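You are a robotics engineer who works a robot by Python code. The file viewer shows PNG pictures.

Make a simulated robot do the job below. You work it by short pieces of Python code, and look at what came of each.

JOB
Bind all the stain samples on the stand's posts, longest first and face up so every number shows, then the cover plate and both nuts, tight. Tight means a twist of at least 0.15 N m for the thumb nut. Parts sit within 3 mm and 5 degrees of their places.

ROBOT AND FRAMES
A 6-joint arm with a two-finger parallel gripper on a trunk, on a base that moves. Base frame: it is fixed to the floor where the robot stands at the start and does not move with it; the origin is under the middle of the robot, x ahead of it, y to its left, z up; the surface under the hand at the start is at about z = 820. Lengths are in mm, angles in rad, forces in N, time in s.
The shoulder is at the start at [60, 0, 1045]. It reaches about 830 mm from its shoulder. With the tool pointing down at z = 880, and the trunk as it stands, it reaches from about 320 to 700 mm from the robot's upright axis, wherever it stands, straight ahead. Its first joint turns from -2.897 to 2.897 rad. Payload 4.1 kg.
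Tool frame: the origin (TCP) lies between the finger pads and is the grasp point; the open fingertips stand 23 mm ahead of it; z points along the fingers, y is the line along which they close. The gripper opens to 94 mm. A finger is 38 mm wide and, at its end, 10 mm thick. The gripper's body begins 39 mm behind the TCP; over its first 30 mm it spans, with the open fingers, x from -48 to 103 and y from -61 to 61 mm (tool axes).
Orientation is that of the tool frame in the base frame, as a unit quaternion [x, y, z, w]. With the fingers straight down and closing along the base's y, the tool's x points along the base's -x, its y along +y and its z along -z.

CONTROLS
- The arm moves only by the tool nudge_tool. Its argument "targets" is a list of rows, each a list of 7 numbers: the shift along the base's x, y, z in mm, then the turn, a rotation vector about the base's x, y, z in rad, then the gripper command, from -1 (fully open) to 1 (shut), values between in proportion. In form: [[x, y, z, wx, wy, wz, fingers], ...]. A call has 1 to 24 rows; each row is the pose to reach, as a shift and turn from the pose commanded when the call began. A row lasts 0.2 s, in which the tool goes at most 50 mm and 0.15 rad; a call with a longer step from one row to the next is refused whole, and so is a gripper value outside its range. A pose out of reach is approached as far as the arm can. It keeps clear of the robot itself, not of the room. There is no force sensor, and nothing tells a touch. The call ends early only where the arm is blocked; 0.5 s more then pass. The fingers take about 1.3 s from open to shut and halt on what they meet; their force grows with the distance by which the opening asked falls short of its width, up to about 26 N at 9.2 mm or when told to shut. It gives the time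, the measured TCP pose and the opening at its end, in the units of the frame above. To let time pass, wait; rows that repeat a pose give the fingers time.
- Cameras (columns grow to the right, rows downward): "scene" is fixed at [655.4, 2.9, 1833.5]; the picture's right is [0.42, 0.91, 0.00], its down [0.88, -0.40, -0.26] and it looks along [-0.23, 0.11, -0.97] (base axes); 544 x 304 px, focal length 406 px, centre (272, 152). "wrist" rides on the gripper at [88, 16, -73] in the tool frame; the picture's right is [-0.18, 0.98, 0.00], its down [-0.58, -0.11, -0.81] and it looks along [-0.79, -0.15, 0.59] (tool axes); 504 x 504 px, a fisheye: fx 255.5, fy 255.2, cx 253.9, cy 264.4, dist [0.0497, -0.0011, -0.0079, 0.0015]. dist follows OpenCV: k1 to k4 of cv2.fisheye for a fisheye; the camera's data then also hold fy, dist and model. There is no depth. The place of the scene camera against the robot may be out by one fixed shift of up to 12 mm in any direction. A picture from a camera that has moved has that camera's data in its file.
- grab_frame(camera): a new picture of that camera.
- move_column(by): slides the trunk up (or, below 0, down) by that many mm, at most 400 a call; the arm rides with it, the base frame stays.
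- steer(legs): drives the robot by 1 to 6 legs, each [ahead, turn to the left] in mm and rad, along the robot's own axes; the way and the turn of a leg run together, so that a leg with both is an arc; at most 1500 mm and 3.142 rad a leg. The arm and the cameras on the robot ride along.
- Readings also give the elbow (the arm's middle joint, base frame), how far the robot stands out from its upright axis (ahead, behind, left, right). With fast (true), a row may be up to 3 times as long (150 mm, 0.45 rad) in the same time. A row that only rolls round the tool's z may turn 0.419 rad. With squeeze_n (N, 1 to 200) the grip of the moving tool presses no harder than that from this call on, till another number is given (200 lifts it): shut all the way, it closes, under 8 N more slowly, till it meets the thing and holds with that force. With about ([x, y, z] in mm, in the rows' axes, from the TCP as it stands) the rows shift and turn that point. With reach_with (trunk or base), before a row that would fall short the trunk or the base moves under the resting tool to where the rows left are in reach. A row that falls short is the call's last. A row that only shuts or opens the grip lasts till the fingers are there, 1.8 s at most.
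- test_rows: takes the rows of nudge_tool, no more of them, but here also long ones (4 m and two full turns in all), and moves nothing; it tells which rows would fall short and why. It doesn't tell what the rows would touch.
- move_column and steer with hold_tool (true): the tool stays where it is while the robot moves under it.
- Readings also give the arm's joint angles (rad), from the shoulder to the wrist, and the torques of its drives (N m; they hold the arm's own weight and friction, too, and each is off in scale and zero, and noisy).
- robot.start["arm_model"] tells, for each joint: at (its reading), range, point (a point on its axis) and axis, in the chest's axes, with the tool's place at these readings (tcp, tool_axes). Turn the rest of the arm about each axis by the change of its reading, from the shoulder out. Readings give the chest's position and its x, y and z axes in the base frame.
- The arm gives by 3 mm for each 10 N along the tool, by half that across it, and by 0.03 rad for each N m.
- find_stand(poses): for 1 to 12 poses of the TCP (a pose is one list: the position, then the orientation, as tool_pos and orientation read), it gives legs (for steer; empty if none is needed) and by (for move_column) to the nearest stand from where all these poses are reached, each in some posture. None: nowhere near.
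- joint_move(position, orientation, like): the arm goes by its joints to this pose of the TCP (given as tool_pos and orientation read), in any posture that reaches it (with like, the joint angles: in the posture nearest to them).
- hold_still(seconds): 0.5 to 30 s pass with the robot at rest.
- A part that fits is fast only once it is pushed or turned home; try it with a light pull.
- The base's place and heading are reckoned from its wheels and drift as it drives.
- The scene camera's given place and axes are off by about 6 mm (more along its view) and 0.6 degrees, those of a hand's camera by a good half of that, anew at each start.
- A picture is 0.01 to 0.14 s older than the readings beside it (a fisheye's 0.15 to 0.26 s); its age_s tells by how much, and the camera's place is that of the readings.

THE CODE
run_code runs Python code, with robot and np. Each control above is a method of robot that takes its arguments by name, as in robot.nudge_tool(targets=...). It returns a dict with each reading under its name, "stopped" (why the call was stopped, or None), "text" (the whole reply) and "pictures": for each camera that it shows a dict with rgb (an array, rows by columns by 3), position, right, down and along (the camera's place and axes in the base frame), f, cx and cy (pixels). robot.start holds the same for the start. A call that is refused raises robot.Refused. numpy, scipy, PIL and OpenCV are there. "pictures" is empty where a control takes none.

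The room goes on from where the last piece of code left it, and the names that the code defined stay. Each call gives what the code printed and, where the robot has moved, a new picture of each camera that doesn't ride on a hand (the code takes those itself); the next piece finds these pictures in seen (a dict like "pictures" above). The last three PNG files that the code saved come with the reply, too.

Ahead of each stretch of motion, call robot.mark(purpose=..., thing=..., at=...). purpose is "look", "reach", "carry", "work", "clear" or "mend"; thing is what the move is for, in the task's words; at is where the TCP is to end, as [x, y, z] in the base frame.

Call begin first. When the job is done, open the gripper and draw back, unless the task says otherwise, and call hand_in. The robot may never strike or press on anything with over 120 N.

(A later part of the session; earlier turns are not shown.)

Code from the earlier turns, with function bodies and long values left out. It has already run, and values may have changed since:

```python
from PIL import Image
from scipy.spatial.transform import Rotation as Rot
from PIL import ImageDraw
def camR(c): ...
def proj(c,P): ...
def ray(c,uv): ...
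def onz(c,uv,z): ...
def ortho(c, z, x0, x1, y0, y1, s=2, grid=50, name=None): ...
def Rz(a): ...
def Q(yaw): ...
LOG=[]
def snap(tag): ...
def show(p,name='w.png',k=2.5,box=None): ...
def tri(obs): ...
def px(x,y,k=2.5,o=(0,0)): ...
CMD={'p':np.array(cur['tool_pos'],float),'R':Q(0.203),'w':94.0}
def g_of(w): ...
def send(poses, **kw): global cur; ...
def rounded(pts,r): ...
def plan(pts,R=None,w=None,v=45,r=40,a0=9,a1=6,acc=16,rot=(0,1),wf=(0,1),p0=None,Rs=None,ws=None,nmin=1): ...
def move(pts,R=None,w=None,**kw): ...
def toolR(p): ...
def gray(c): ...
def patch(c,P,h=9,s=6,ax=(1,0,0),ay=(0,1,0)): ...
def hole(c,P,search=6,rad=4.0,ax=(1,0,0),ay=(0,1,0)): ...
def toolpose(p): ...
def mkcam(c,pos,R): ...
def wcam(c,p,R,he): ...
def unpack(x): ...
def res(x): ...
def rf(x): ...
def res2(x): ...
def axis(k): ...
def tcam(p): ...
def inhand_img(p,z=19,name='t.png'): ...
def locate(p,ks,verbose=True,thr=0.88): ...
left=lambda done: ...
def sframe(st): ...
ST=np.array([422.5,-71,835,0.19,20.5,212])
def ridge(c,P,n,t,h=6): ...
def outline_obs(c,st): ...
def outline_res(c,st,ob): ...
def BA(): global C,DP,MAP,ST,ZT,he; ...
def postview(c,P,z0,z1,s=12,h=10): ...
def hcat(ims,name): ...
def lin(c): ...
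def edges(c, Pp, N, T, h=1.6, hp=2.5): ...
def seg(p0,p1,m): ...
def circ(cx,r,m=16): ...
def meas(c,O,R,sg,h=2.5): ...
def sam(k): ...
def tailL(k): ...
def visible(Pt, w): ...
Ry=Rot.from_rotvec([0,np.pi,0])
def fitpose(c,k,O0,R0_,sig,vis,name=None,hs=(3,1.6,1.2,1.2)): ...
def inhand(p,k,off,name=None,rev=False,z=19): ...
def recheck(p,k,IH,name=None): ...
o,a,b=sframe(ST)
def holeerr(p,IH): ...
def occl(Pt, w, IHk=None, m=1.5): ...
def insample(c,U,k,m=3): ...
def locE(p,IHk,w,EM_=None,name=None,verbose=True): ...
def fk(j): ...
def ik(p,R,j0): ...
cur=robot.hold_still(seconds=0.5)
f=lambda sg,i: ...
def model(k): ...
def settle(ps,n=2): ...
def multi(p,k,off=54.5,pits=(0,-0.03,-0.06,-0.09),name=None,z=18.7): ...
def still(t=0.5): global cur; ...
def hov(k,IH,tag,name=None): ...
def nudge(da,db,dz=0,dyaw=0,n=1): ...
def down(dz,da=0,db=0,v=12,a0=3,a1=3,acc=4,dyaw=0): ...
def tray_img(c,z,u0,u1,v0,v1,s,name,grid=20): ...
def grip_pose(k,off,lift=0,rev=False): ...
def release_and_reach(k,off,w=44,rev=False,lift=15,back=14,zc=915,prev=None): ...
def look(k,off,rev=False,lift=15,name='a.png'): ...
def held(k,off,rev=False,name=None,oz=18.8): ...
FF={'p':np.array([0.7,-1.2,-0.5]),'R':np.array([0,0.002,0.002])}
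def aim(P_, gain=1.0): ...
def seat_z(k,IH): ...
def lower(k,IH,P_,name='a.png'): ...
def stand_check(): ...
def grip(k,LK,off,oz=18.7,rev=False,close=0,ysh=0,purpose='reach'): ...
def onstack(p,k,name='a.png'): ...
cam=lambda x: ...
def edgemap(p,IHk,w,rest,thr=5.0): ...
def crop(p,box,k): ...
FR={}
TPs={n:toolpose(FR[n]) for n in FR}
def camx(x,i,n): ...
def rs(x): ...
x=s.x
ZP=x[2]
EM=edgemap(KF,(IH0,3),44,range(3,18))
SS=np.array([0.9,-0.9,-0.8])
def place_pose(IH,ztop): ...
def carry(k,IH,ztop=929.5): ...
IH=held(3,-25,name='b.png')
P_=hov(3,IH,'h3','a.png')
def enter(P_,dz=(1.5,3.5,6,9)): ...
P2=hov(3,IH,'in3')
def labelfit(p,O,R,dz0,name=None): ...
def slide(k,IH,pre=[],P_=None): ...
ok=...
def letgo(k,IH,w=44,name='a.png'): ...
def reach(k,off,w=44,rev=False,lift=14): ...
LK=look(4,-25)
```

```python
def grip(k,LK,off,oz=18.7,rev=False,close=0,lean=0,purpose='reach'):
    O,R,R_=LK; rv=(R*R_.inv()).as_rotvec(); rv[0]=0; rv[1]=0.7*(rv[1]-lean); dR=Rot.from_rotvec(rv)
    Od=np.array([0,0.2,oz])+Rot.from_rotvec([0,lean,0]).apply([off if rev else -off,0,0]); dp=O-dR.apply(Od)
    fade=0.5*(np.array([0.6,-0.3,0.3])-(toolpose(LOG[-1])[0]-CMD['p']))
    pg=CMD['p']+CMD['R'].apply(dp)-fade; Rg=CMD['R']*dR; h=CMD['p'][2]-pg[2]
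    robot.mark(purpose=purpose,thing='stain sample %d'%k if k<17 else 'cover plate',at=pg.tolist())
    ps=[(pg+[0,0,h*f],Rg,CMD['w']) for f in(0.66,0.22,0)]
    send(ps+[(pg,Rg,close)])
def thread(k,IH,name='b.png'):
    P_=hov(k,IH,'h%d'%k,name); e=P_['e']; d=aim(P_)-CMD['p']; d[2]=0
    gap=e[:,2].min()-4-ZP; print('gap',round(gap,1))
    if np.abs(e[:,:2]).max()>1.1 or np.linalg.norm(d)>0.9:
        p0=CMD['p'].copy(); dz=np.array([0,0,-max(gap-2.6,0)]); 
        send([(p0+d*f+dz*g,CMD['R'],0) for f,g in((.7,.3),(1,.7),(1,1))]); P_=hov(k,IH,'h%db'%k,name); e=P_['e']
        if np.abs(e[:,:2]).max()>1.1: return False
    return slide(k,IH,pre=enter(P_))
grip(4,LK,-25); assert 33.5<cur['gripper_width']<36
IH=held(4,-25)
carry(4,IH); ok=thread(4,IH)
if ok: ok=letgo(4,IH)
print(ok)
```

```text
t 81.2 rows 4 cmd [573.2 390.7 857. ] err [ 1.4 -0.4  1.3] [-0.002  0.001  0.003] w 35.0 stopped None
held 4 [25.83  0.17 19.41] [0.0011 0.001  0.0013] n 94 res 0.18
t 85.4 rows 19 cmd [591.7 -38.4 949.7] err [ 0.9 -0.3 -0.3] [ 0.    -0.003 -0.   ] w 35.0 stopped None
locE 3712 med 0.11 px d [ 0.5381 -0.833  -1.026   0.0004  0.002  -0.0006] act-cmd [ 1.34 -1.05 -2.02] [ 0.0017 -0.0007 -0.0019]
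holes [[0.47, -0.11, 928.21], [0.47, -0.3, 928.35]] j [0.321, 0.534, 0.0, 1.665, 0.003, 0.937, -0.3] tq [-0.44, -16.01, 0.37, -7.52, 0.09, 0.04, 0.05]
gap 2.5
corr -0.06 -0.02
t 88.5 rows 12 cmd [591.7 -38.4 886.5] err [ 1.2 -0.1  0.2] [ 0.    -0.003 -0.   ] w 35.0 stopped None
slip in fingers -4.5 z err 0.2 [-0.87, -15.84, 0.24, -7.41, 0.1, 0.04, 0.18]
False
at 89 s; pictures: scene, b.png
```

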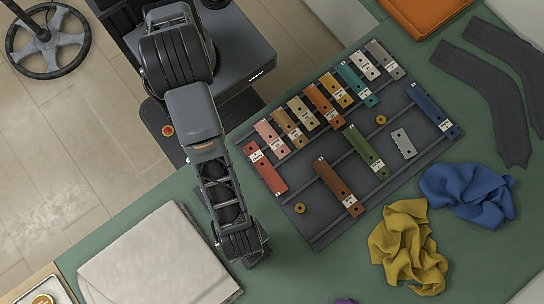

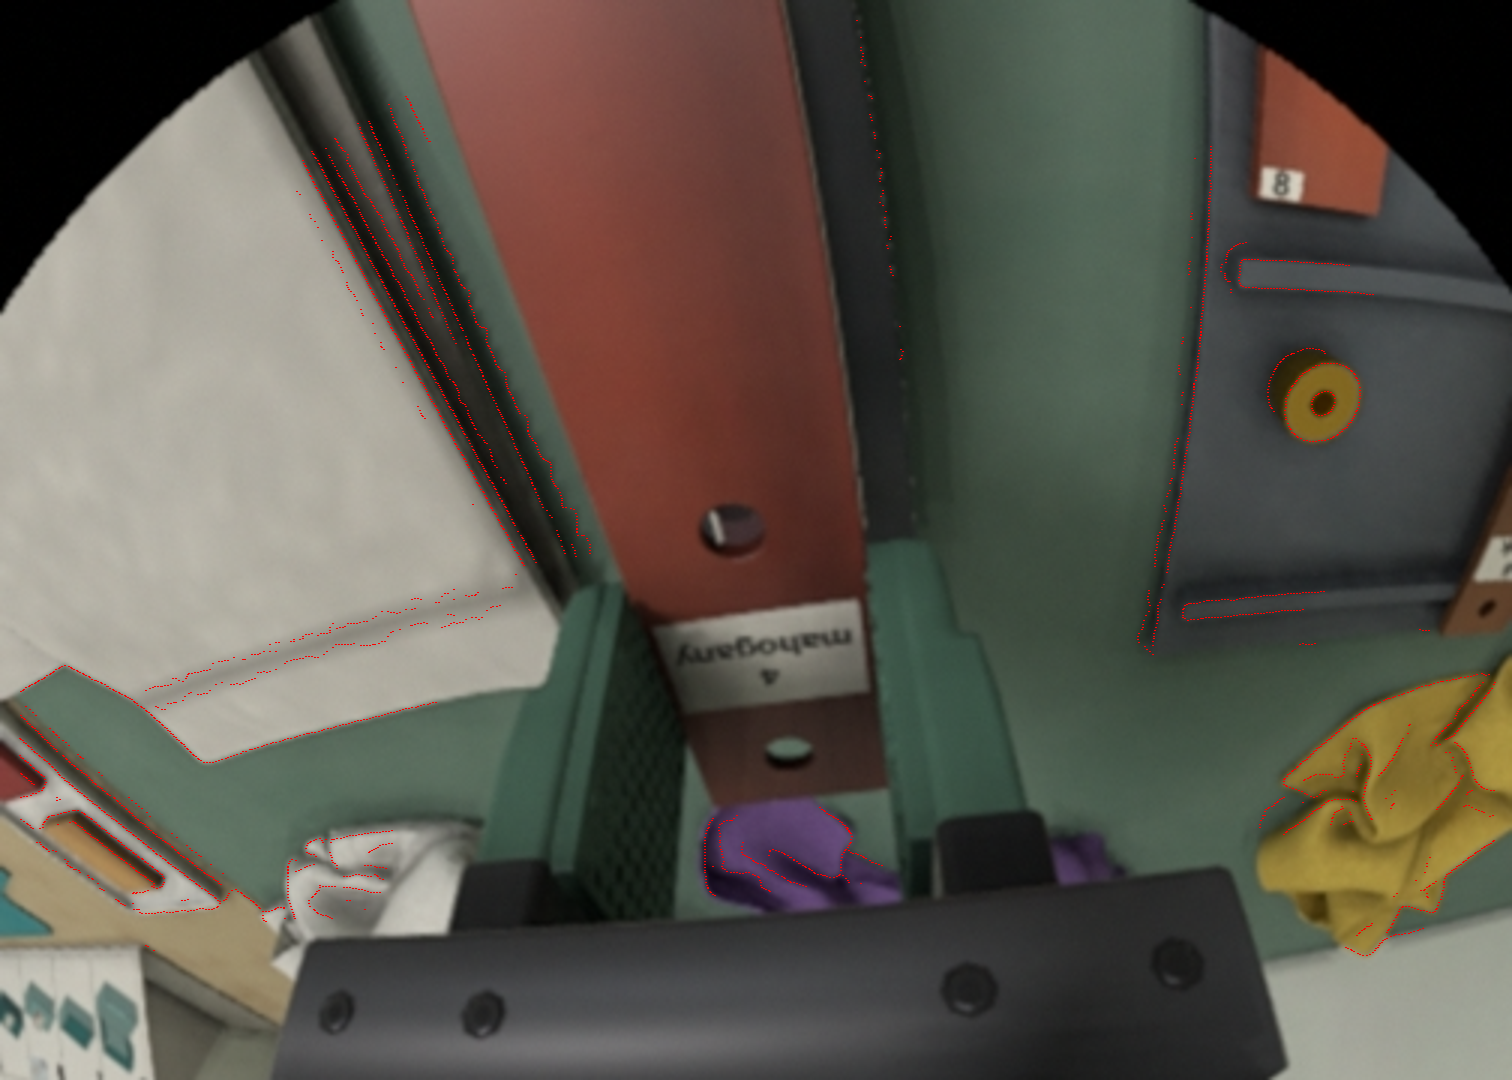

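```python
p=snap('low4b'); print(labelfit(p,IH[0]-[0,0,6],IH[1],8,'a.png')-6)
for pit in(0,-.05,.05,-.1,.1):
    R_=Rot.from_rotvec([0,pit,0])*Ry
    r=fitpose(tcam(p),4,np.array([25.8,0.2,15-25*pit]),R_,np.array([.7,.3,4,.02,.1,.003]),lambda P:visible(P,36),None,hs=(3,2,1.2,1.2)); print(r[0].round(2),(r[1]*Ry.inv()).as_rotvec().round(3),r[2],round(r[3],2))
```

```text
-4.5
[28.28  0.76 11.82] [0.024 0.033 0.009] 78 0.36
[29.1   1.02 10.67] [-0.009  0.018  0.002] 73 0.33
[28.31  0.75 11.8 ] [0.021 0.033 0.009] 77 0.33
[29.23  1.03 10.55] [-0.014  0.017  0.002] 70 0.3
[28.34  0.73 11.78] [0.019 0.033 0.01 ] 77 0.35
at 89 s; pictures: a.png
```

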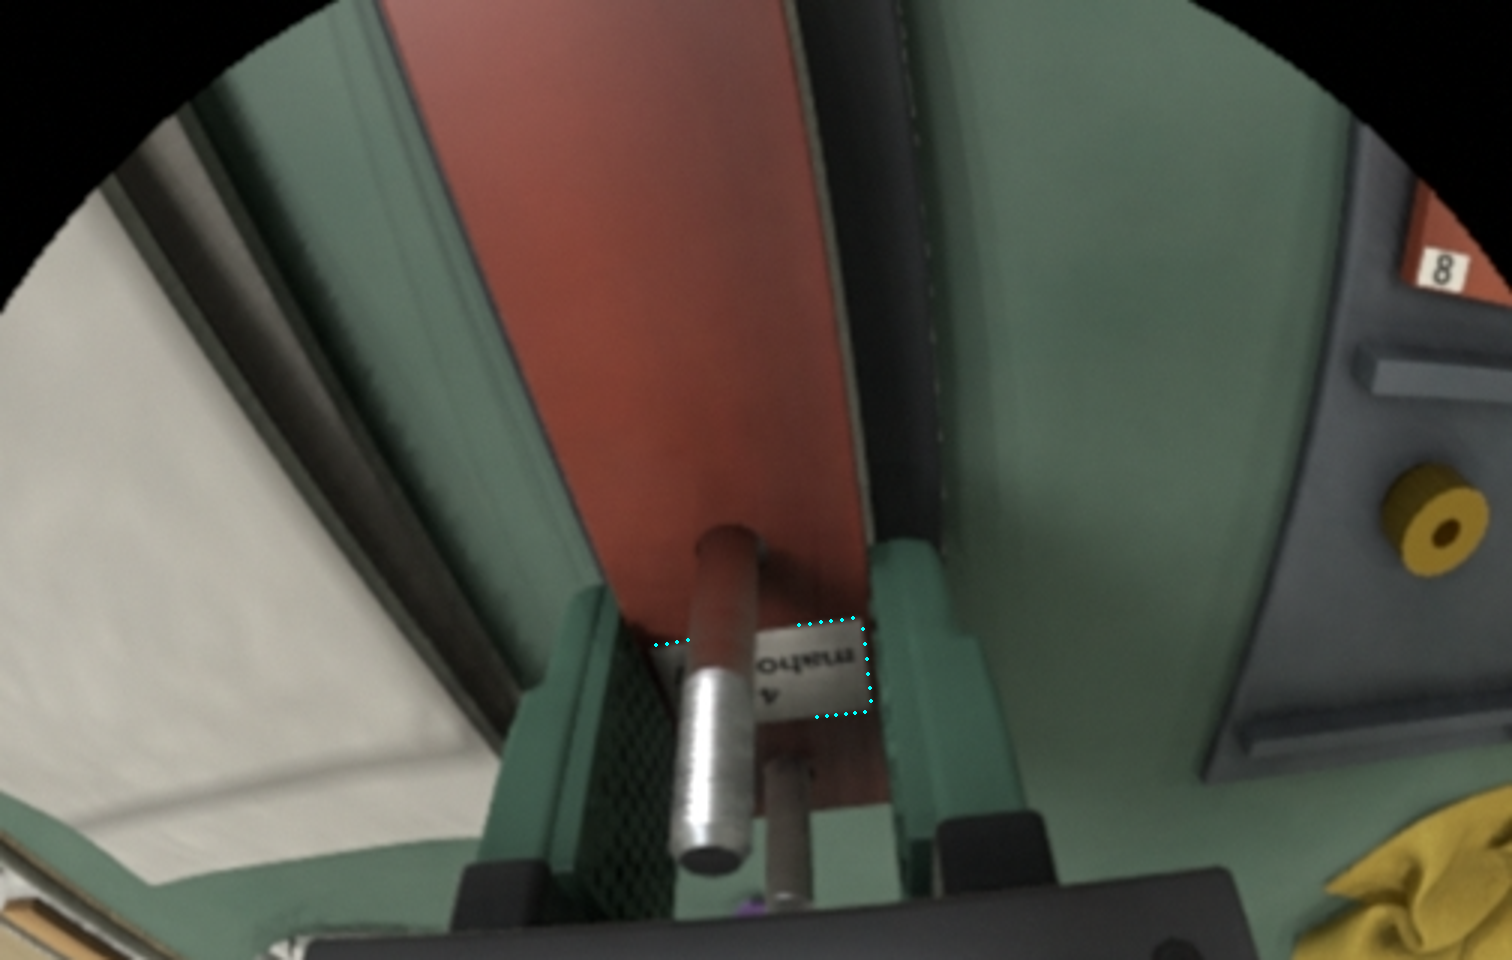

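```python
print(letgo(4,IH))
def lean_pose(k,off,lean,lift=0,oz=18.8):
    O,R=sam(k); x=axis(k); Rt=Q(np.arctan2(x[1],x[0])); bb=Rt.apply([0,1,0]); Rt=Rot.from_rotvec(-lean*bb)*Rt
    return O-off*x+Rt.apply([0,0,-oz])+[0,0,lift],Rt
for off,lean in((-25,0),(-25,.2),(-25,.25),(0,.05),(0,.1),(0,.15),(10,0),(20,0),(30,0)):
    pg,Rg=lean_pose(5,off,lean); r=robot.test_rows(targets=[[0,0,70,0,0,0,0],[*(pg+[0,0,14]-CMD['p']),*(Rg*CMD['R'].inv()).as_rotvec(),0],[*(pg-CMD['p']),*(Rg*CMD['R'].inv()).as_rotvec(),0]]); print(off,lean,r['text'][:110],ik(pg,Rg,[-.7,1.2,0,.5,0,1.4,.7]).round(2))
```

```text
t 89.3 rows 1 cmd [591.7 -38.4 886.5] err [1.3 0.  0.2] [ 0.    -0.003 -0.   ] w 44.2 stopped None
settled by 17.5 expected 14.2
True
-25 0 would fall short: row 2, 3 (row 2: the arm is stretched; short by 44.0 mm and 0.0 rad; no clear posture reache [-0.69  1.47  0.    0.22 -0.    1.4   0.68]
-25 0.2 every row is in reach [-0.73  1.45  0.    0.27 -0.14  1.27  0.75]
-25 0.25 every row is in reach [-0.74  1.33  0.    0.52 -0.18  1.11  0.79]
0 0.05 would fall short: row 2, 3 (row 2: the arm is stretched; short by 7.0 mm and 0.0 rad; no clear posture reaches [-0.72  1.47  0.    0.22 -0.03  1.4   0.71]
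0 0.1 every row is in reach [-0.73  1.35  0.    0.46 -0.07  1.26  0.74]
0 0.15 every row is in reach [-0.74  1.28  0.    0.6  -0.11  1.15  0.77]
10 0 would fall short: row 2, 3 (row 2: the arm is stretched; short by 7.0 mm and 0.0 rad; no clear posture reaches [-0.72  1.47  0.    0.22 -0.    1.44  0.71]
20 0 every row is in reach [-0.73  1.35  0.    0.47 -0.    1.33  0.72]
30 0 every row is in reach [-0.74  1.27  0.    0.61 -0.    1.26  0.73]
at 90 s; pictures: scene, a.png
```

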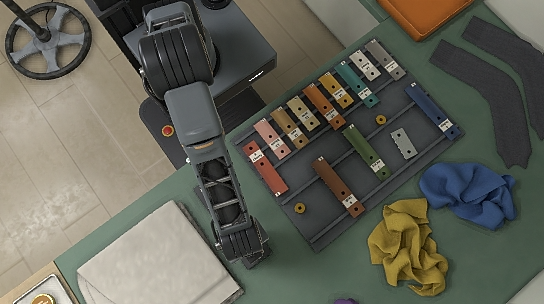

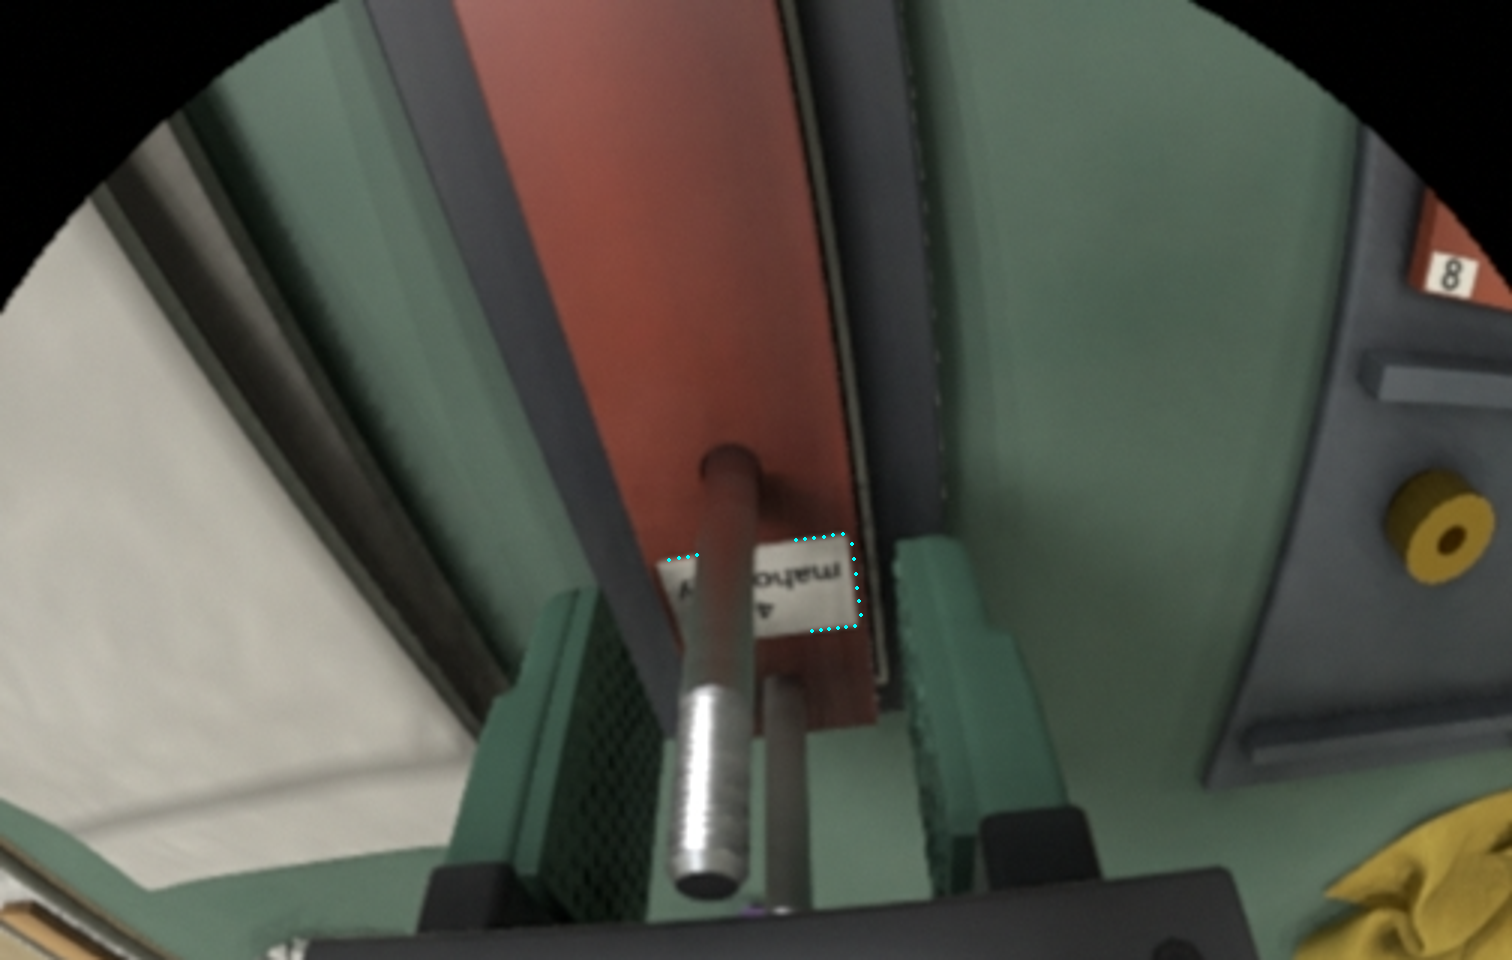

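```python
K2=FR['preB2']; d=x[10:16]; K2['pa']=TPs['preB2'][0]+x[7:10]+d[:3]; K2['Ra']=Rot.from_rotvec(d[3:])*TPs['preB2'][1]; K2['cam']=camx(x,0,'preB2')
EMB=EM; EML=edgemap(K2,((np.array([24.8,0.4,26.]),Rot.from_rotvec([0,.025,0])*Ry),2),46,range(3,18)); print(len(EML['P']))
LEAN=0.23; pg,Rg=lean_pose(5,-22,LEAN,15,16.8); pg=pg-[0.8,0.3,0]; p=CMD['p'].copy()
robot.mark(purpose='reach',thing='stain sample 5',at=pg.tolist())
p1=p.copy(); p1[2]=980; p2=pg+[-14,-14,55]
move([p1,p2,pg],Rg,44,r=[28,42],a0=10,a1=4,acc=15,v=48,rot=(.15,.8))
LK=look(5,-22); print(cur['joint angles'])
```

```text
3861
t 93.8 rows 18 cmd [531.8 546.6 869.3] err [-0.6 -0.9 -0.5] [-0.001  0.004 -0.   ] w 44.2 stopped None
seen 5 [22.73  0.09 25.41] [0.0008 0.231  0.0028] n 109 res 0.14 expected [23.6  0.6 26. ] [-0.0007  0.2273 -0.0008]
[-0.735, 1.293, 0.0, 0.545, -0.166, 1.136, 0.78]
at 94 s; pictures: scene, a.png
```

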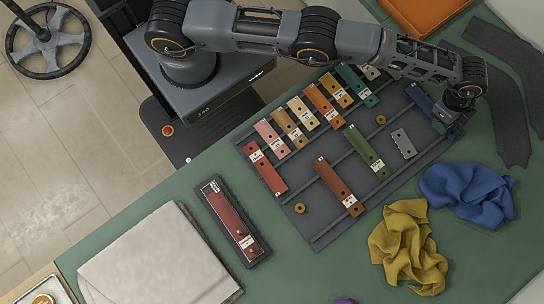

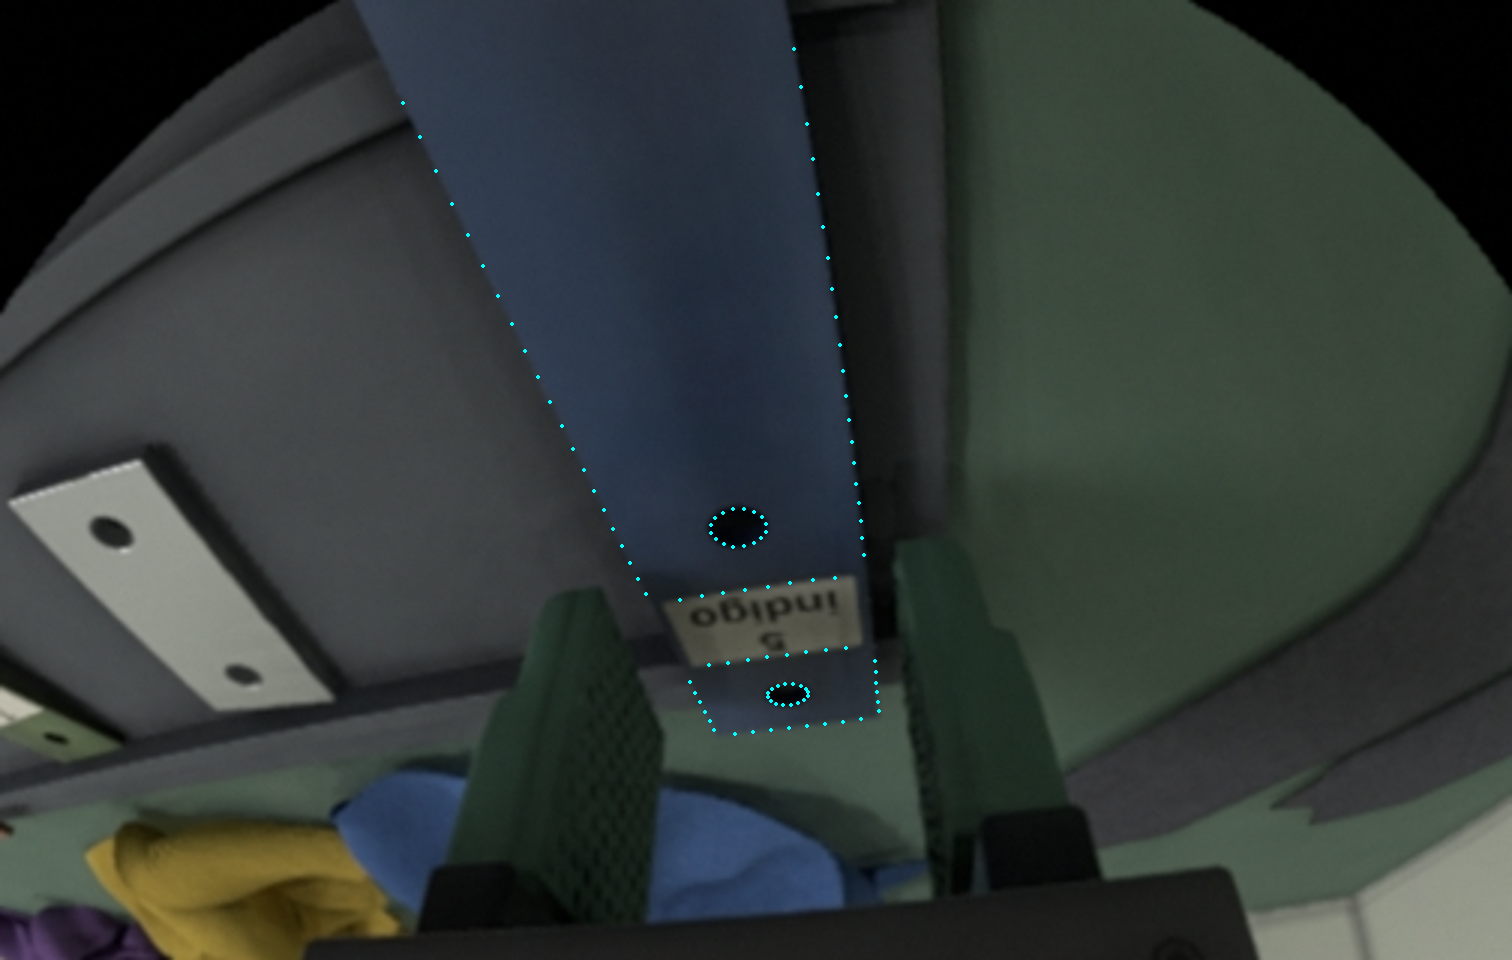

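```python
def held(k,off,rev=False,name=None,oz=18.8,lean=0):
    p=snap('grip%d'%k); Rl_=Rot.from_rotvec([0,lean,0]); R_=Rl_*(Ry if not rev else Rz(np.pi)*Ry); best=None
    O0=np.array([0,0.2,oz])+Rl_.apply([off if rev else -off,0,0]); sig=np.array([2,.3,1.5,.004,.008,.002])
    for dx,dz in((0,0),(1,0),(-1,0),(0,1),(0,-1)):
        r=fitpose(tcam(p),k,O0+[dx,0,dz],R_,sig,lambda P:visible(P,36),None,hs=(2,1.2,1.2))
        if best is None or r[3]/r[2]<best[3]/best[2]: best=r
    O,R,n,e,sd=best; print('held',k,O.round(2),(R*R_.inv()).as_rotvec().round(4),'n',n,'res %.2f'%e)
    if name: fitpose(tcam(p),k,O,R,sig,lambda P:visible(P,36),name,hs=(1.2,))
    return O,R
def carry(k,IH,ztop=930,inn=(0,0)):
    pt,Rt=place_pose(IH,ztop); pt=pt-SS; Rt=Rot.from_rotvec(-FF['R'])*Rt; p=CMD['p'].copy()
    robot.mark(purpose='carry',thing='stain sample %d'%k if k<17 else 'cover plate',at=pt.tolist())
    ps=plan([(p[0]+inn[0],p[1]+inn[1],pt[2]+18),pt+[0,0,24],pt+[0,0,9]],Rt,r=[75,14],a0=8,a1=7,acc=13,v=48,rot=(.15,.85))
    ps+=[(pt+[0,0,z],Rt,0) for z in(5.5,3,1.2,0)]
    send(ps)
FF['R']=np.array([0.001,0.001,0.001])
grip(5,LK,-22,oz=16.8,lean=LEAN); assert 33.5<cur['gripper_width']<36
IH=held(5,-22,oz=16.8,lean=LEAN,name='b.png')
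carry(5,IH,inn=(-6,-10)); EM=EML; P_=hov(5,IH,'h5','a.png')
t=locE(dict(P_),(IH,5),36,EMB); print(holeerr(t,IH)); t=locate(dict(P_),left([1,2,3,4,5]),thr=0.85); print(holeerr(t,IH))
```

```text
t 96.2 rows 4 cmd [533.3 546.7 855.2] err [-0.6 -0.2  0.4] [-0.001  0.001  0.002] w 35.3 stopped None
held 5 [22.14  0.28 11.71] [0.0008 0.001  0.003 ] n 95 res 0.14
t 100.8 rows 22 cmd [584.9 -39.7 947.3] err [-0.8 -0.2 -0.2] [0.004 0.001 0.   ] w 35.3 stopped None
locE 2853 med 0.22 px d [ 0.5826 -0.8516 -1.7106  0.002  -0.0018  0.0014] act-cmd [ 0.06 -1.09 -1.75] [ 0.0051 -0.0003  0.0019]
holes [[-0.83, 0.02, 929.01], [-0.83, 0.06, 929.11]] j [0.353, 0.424, 0.0, 1.866, 0.129, 0.639, -0.431] tq [-0.44, -14.43, 0.22, -7.61, 0.1, -0.21, 0.08]
locE 2512 med 0.39 px d [ 1.2191 -0.3679 -0.7557 -0.0026  0.0056  0.0015] act-cmd [ 0.69 -0.6  -0.8 ] [0.0004 0.0071 0.0021]
[[ -0.25   0.32 930.12]
 [ -0.25   0.37 929.81]]
locate h5 2 pts rms 0.02 px d [ 0.2991 -0.8658 -0.7115 -0.0013 -0.0001  0.    ] act-cmd [-0.23 -1.1  -0.75] [0.0017 0.0014 0.0005]
[[ -1.15   0.03 930.05]
 [ -1.15   0.01 930.04]]
at 101 s; pictures: scene, b.png, a.png
```

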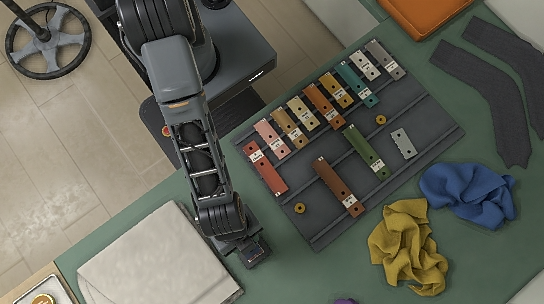

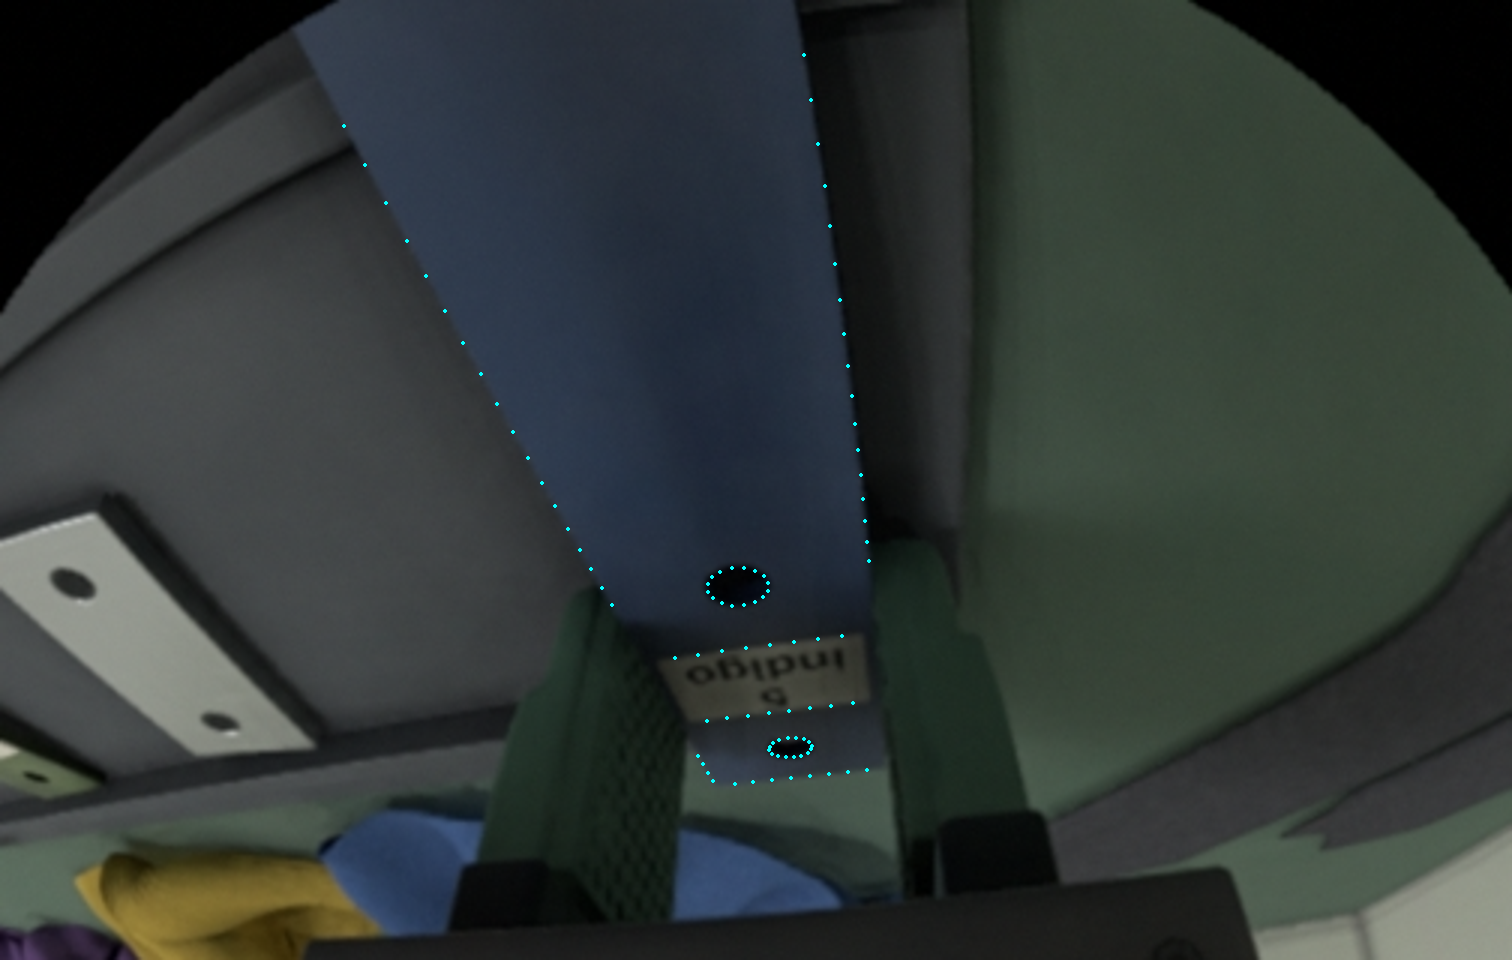

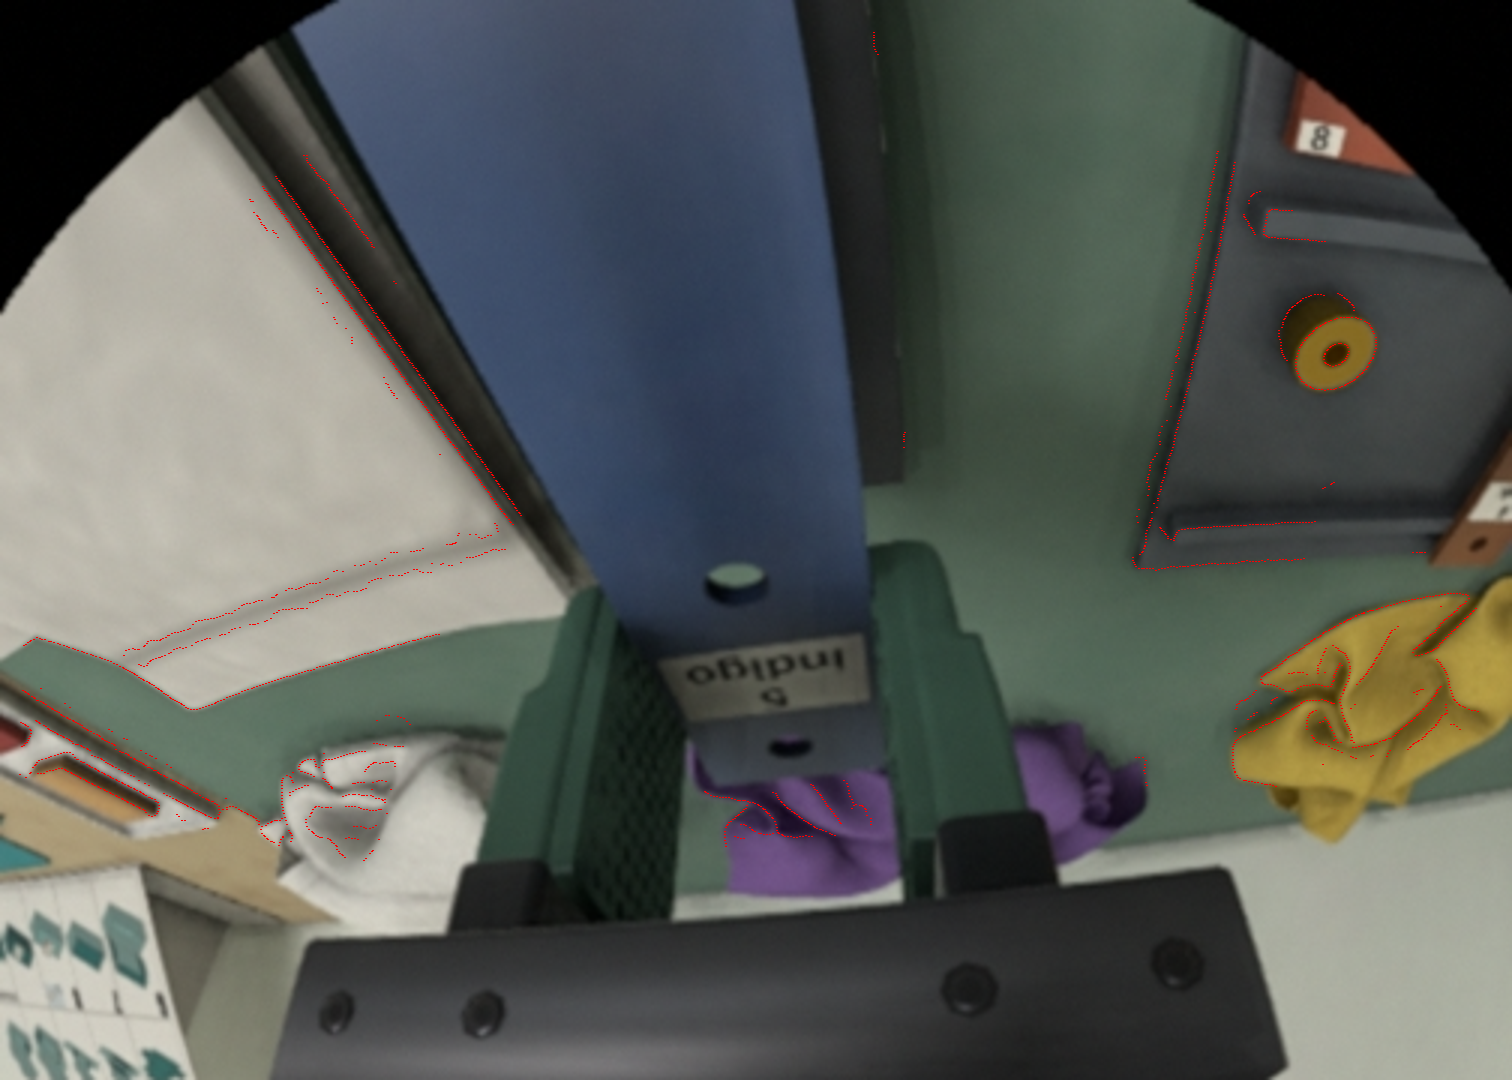

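```python
def enter(P_,to=915.8,g=0.5):
    e=P_['e'].mean(0); d_ss=aim(P_)-CMD['p']; d_ss[2]=0; d=g*(-e[0]*a-e[1]*b)+(1-g)*d_ss; p0=CMD['p'].copy(); dz=e[2]-4-to
    print('corr',(d@a).round(2),(d@b).round(2),'dz',round(dz,1))
    return [(p0+d+[0,0,-dz*f],CMD['R'],0) for f in(.1,.28,.46,.64,.82,1)]
def entered(k,IH,P_,name=None):
    tq0=np.array(cur['joint torques']); send(enter(P_)); P2=hov(k,IH,'in%d'%k); tq=np.array(cur['joint torques'])-tq0
    if name: show(P2,name,8,(200,150,310,280))
    free=tq[1]<1.0 and P2['e'][:,2].mean()-4<917.6; print('torque change',tq.round(2),'free',free); return free,P2
free,P2=entered(5,IH,P_,'a.png')
```

```text
corr 0.4 -0.05 dz 9.3
t 102.8 rows 6 cmd [585.3 -39.7 938. ] err [-0.7 -0.8 -0. ] [0.004 0.001 0.   ] w 35.3 stopped None
locE 3084 med 0.13 px d [ 0.6307 -0.465  -2.1831  0.0007 -0.0007  0.0002] act-cmd [ 0.21 -0.74 -1.74] [0.0037 0.0016 0.0015]
holes [[-0.25, 0.27, 919.8], [-0.25, 0.3, 919.79]] j [0.353, 0.443, 0.0, 1.869, 0.133, 0.616, -0.436] tq [-0.92, -14.99, 0.58, -7.39, 0.11, -0.17, 0.09]
torque change [-0.48 -0.56  0.36  0.22  0.01  0.04  0.01] free True
at 103 s; pictures: scene, a.png
```

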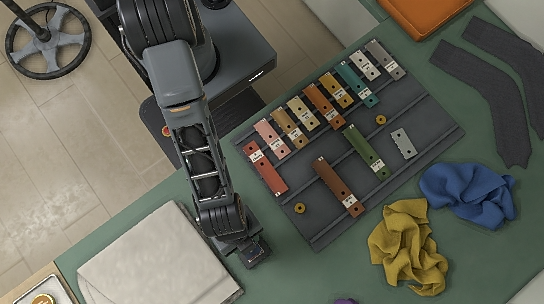

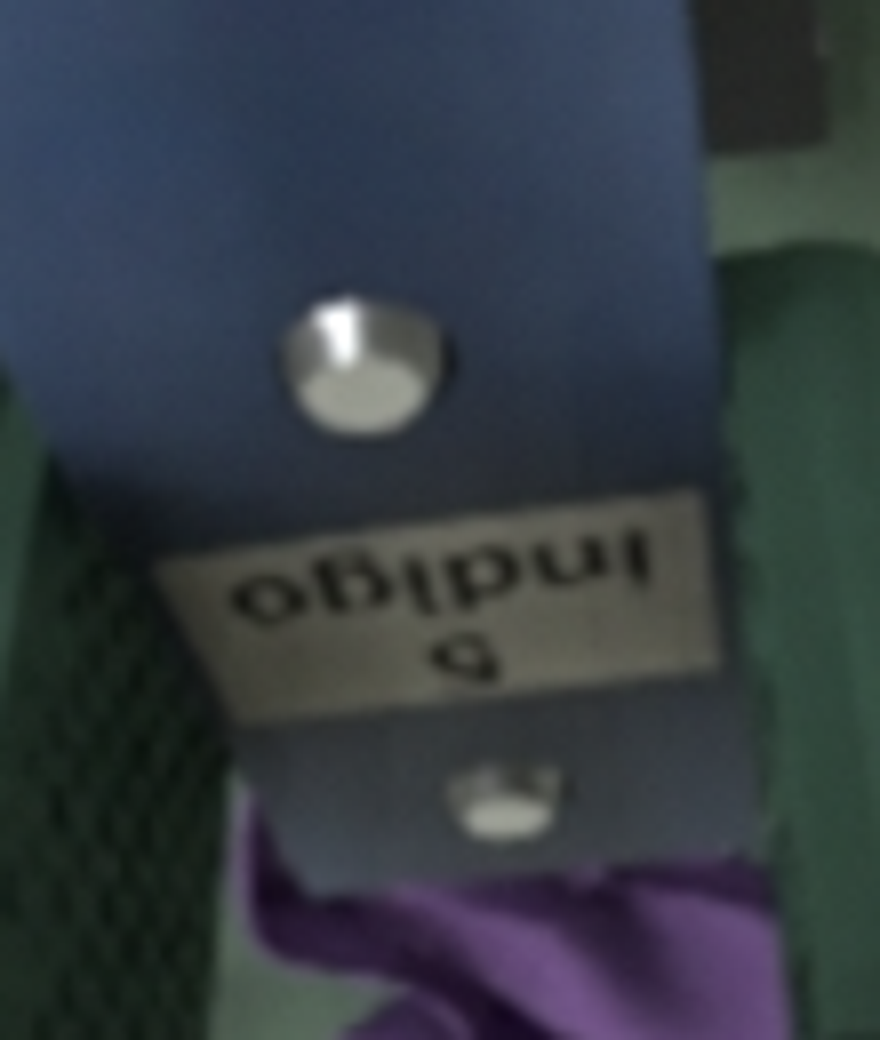

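```python
def labelfit(p,O,R,lo,hi,name=None):
    c=tcam(p); S_=[seg((14.7,7),(14.7,15),6),seg((35.5,7),(35.5,15),6),seg((17,16.3),(33,16.3),6),seg((14.7,-15),(14.7,-10),4)]
    Pp,N,T=[np.concatenate(v) for v in zip(*S_)]; best=None; dn=-R.apply([0,0,1])
    for dz in np.arange(lo,hi,0.5):
        Pw=O+dn*dz+R.apply(Pp); U,n,st=edges(c,Pw,R.apply(N),R.apply(T),0,2.2); e=np.abs(((proj(c,Pw)-U)*n).sum(1)); sc=(st*np.exp(-e**2/1.0))[:12].sum()
        if best is None or sc>best[0]: best=(sc,dz,Pw)
    if name:
        I=Image.fromarray(p['rgb'][:320]).resize((1512,960),Image.BICUBIC); d=ImageDraw.Draw(I)
        for u in (proj(c,best[2])+.5)*3: d.ellipse([u[0]-1.5,u[1]-1.5,u[0]+1.5,u[1]+1.5],fill='cyan')
        I.save(name)
    return best[1]
def slide(k,IH,P2,z=None):
    z=max(seat_z(k,IH),886.5) if z is None else z; e=P2['e'].mean(0); p0=CMD['p'].copy(); tg=p0-0.5*e[0]*a-0.5*e[1]*b; tg[2]=z
    robot.mark(purpose='carry',thing='stain sample %d'%k if k<17 else 'cover plate',at=tg.tolist())
    send(plan([tg],v=10,a0=3,a1=3,acc=3))
    p=snap('low%d'%k); slip=labelfit(p,IH[0],IH[1],-8,4); ez=cur['tool_pos'][2]-z; print('slip in fingers',slip,'z err',round(ez,1),cur['joint torques'])
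    return abs(slip)<1.6 and ez<2.5
def letgo(k,IH,w=44,name='a.png'):
    robot.mark(purpose='clear',thing='stain sample %d'%k if k<17 else 'cover plate',at=CMD['p'].tolist())
    send([(CMD['p'].copy(),CMD['R'],w)]); still(); p=snap('rel%d'%k)
    want=CMD['p'][2]+CMD['R'].apply(IH[0])[2]-(ST[2]+4*k); dz=labelfit(p,IH[0],IH[1],-1,want+6,name); print('settled by',dz,'expected',round(want,1)); return dz>want-2
ok=slide(5,IH,P2,z=891.8)
if ok: ok=letgo(5,IH,name='b.png')
print(ok); EM=EMB
if ok: reach(6,-25); LK=look(6,-25)
```

```text
t 105.4 rows 8 cmd [585.5 -39.8 891.8] err [-0.7 -0.7  1.7] [0.005 0.003 0.001] w 35.3 stopped None
slip in fingers 0.0 z err 1.7 [0.85, -15.7, 0.27, -6.64, -0.03, -0.44, -0.01]
t 106.1 rows 1 cmd [585.5 -39.8 891.8] err [-0.9 -1.2  1.4] [0.005 0.003 0.001] w 44.0 stopped None
settled by 20.0 expected 19.2
True
t 109.5 rows 12 cmd [606.9 230.  870.8] err [-1.3 -0.3  1.1] [ 0.    -0.002 -0.001] w 44.0 stopped None
seen 6 [23.48  0.93 33.08] [ 0.0009  0.006  -0.0031] n 109 res 0.12 expected [23.6 -0.4 33.1] [ 0.0011  0.0009 -0.0027]
at 110 s; pictures: scene, b.png, a.png
```

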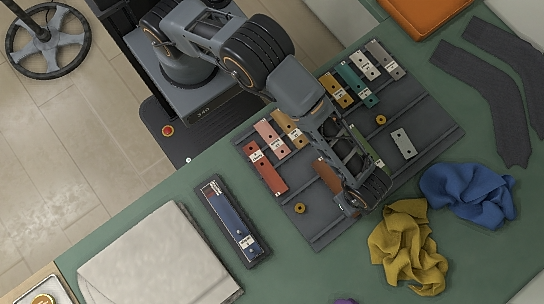

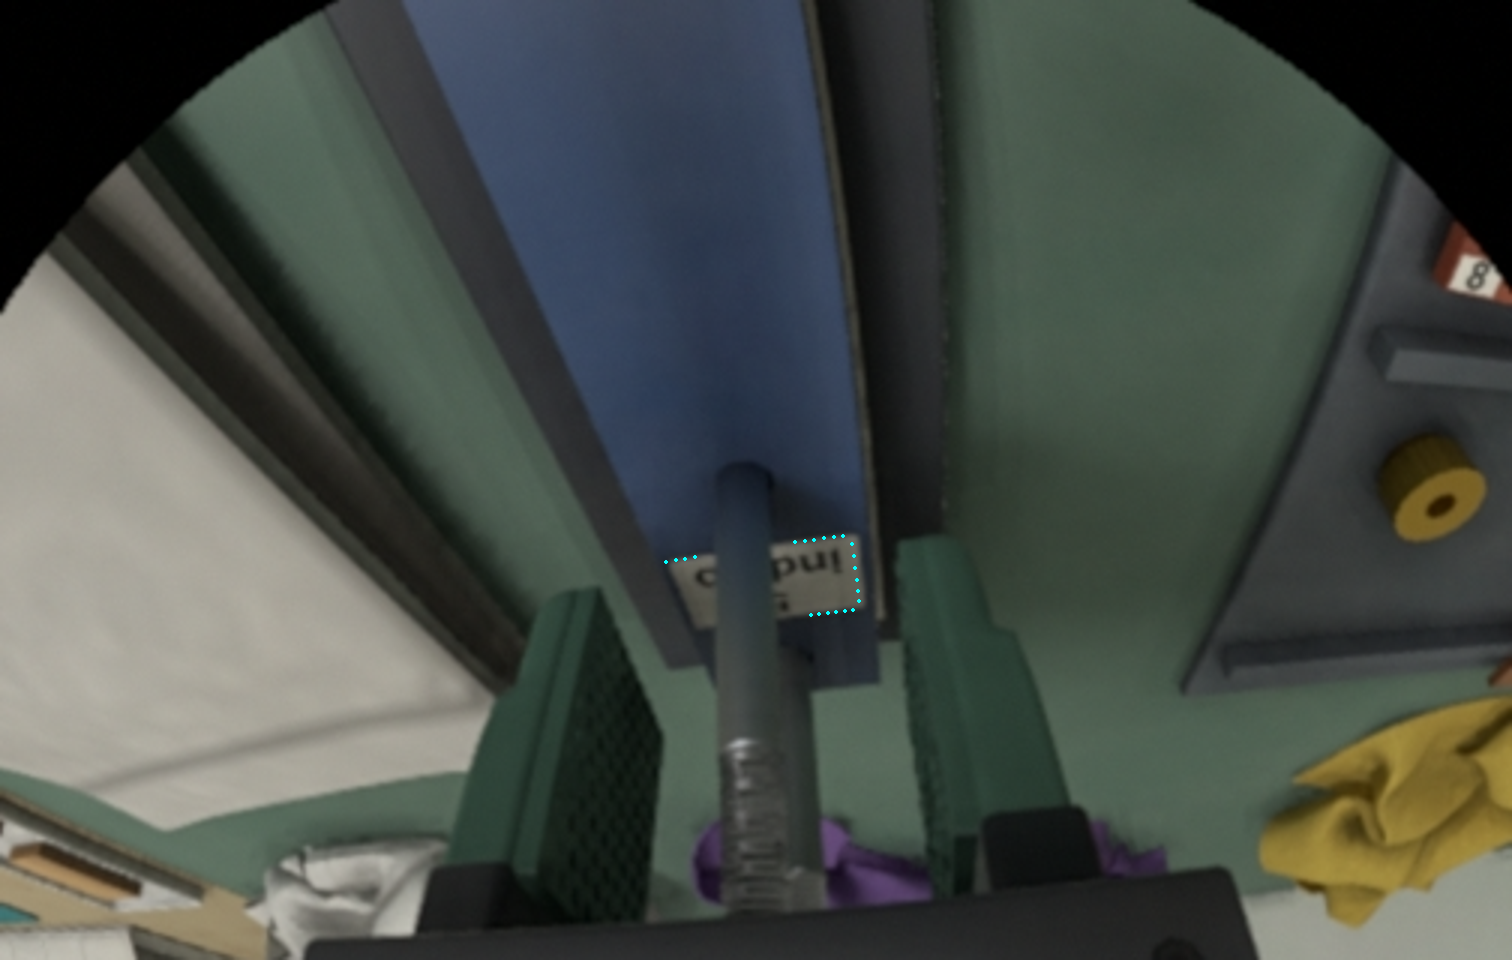

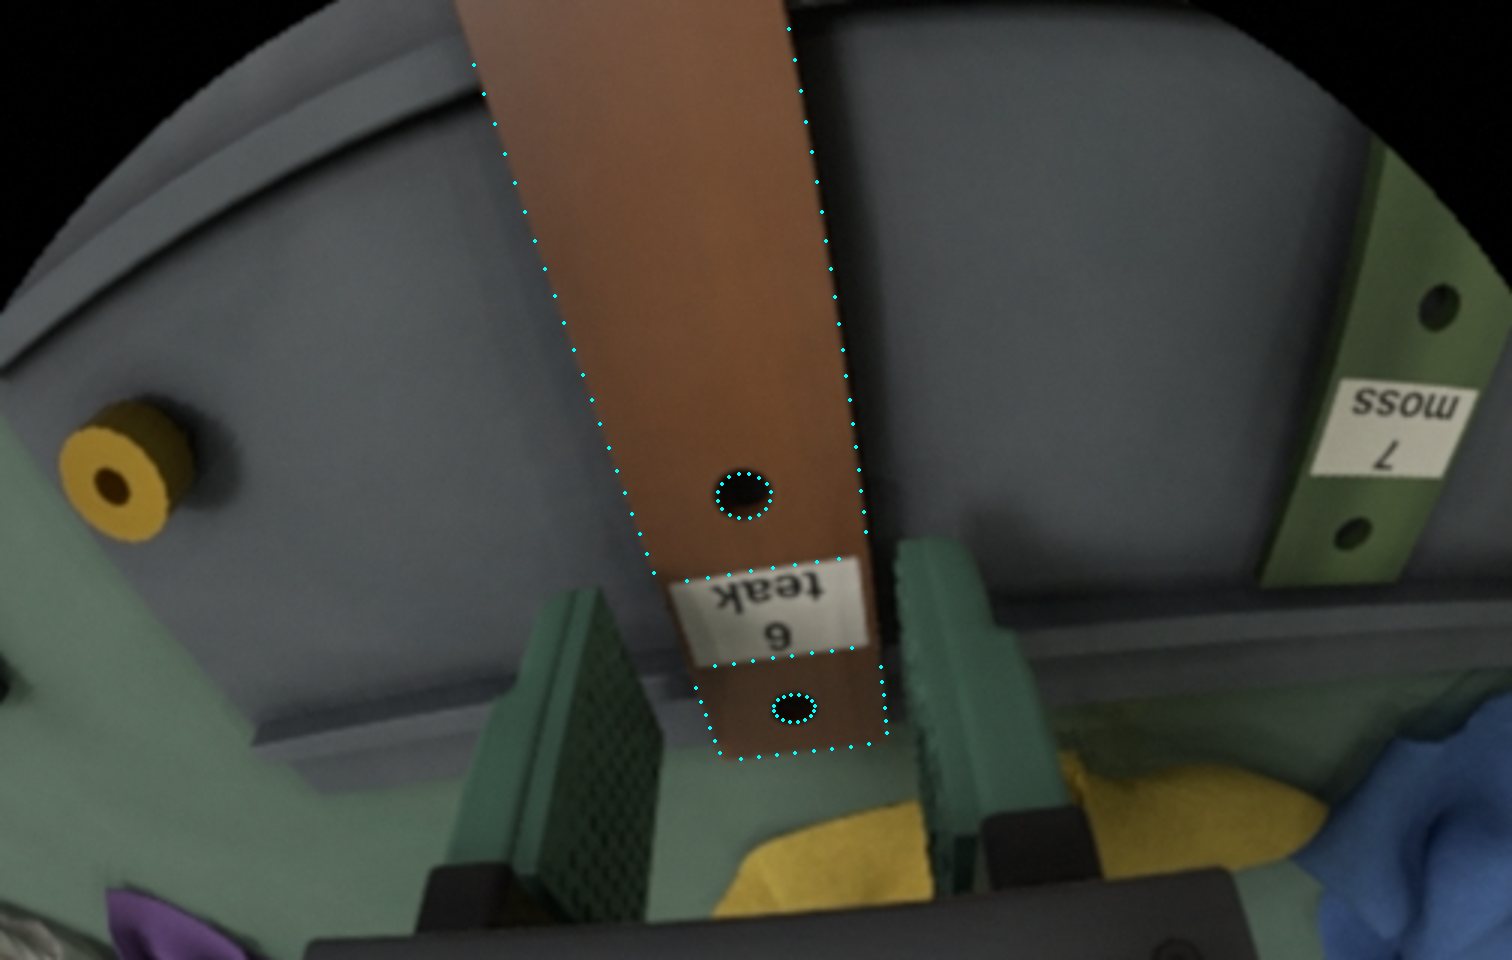

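```python
def place(k,IH,name='b.png',**kw):
    global P_,P2
    P_=hov(k,IH,'h%d'%k); e=P_['e']; d=aim(P_)-CMD['p']; d[2]=0; gap=e[:,2].min()-4-ZP
    if np.abs(e[:,:2]).max()>1.2 or np.linalg.norm(d)>0.9:
        p0=CMD['p'].copy(); dz=np.array([0,0,-max(gap-2.2,0)]); d=0.7*d+0.3*(-e.mean(0)[0]*a-e.mean(0)[1]*b)
        send([(p0+d*f+dz*g,CMD['R'],0) for f,g in((.7,.3),(1,.7),(1,1))]); P_=hov(k,IH,'h%db'%k); e=P_['e']
        if np.abs(e[:,:2]).max()>1.2: return False
    free,P2=entered(k,IH,P_)
    if not free: show(P2,name,8,(200,150,310,280)); return False
    if not slide(k,IH,P2,**kw): show(LOG[-1],name,3,(0,0,504,340)); return False
    return letgo(k,IH,name=name)
grip(6,LK,-25); assert 33.5<cur['gripper_width']<36
IH=held(6,-25); carry(6,IH); ok=place(6,IH); print(ok)
if ok: reach(7,-20); LK=look(7,-20)
```

```text
t 111.5 rows 4 cmd [607.7 231.4 856.3] err [-0.1 -0.8  1.4] [-0.     0.006  0.002] w 35.2 stopped None
held 6 [24.72  0.26 19.75] [-0.0003 -0.0033 -0.0006] n 94 res 0.14
t 115.0 rows 16 cmd [590.8 -38.7 950.5] err [-0.7 -0.5  0. ] [0.003 0.002 0.001] w 35.0 stopped None
locE 3734 med 0.11 px d [ 0.585   0.107  -1.7833  0.0005  0.0006  0.0005] act-cmd [ 0.56 -0.1  -1.19] [0.0047 0.002  0.0017]
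holes [[-0.2, 0.91, 929.62], [-0.2, 0.95, 929.6]] j [0.319, 0.531, 0.0, 1.665, 0.002, 0.949, -0.302] tq [-0.71, -15.83, 0.26, -7.52, 0.09, 0.06, 0.07]
corr 0.11 -0.5 dz 9.8
t 117.0 rows 6 cmd [591.  -39.2 940.7] err [ 1.  -1.3  0.2] [0.003 0.002 0.001] w 35.0 stopped None
locE 3421 med 0.17 px d [ 0.9606 -0.1518 -1.2186 -0.0001  0.0022  0.0002] act-cmd [ 1.85 -1.   -0.91] [0.0035 0.0041 0.0016]
holes [[0.97, -0.73, 920.15], [0.97, -0.71, 920.02]] j [0.323, 0.552, 0.0, 1.665, 0.002, 0.929, -0.304] tq [-0.45, -16.42, 0.4, -7.57, 0.05, 0.04, 0.1]
torque change [ 0.26 -0.59  0.14 -0.05 -0.04 -0.02  0.03] free True
t 119.6 rows 8 cmd [590.4 -38.9 886.5] err [ 1.  -1.1  0.4] [0.003 0.002 0.001] w 35.0 stopped None
slip in fingers 0.0 z err 0.4 [-0.09, -16.68, 0.58, -6.9, 0.16, -0.01, 0.01]
t 120.3 rows 1 cmd [590.4 -38.9 886.5] err [ 1.  -1.2  0.4] [0.003 0.002 0.001] w 43.8 stopped None
settled by 8.0 expected 6.7
True
t 124.0 rows 14 cmd [554.5 337.8 865.7] err [-0.   0.4  2.7] [-0.005  0.001 -0.001] w 43.8 stopped None
seen 7 [18.97 -0.77 36.21] [-0.0037  0.0005 -0.0056] n 10 res 0.14 expected [19.9  0.3 34.8] [-0.0041 -0.0012 -0.0005]
at 125 s; pictures: scene, b.png, a.png
```

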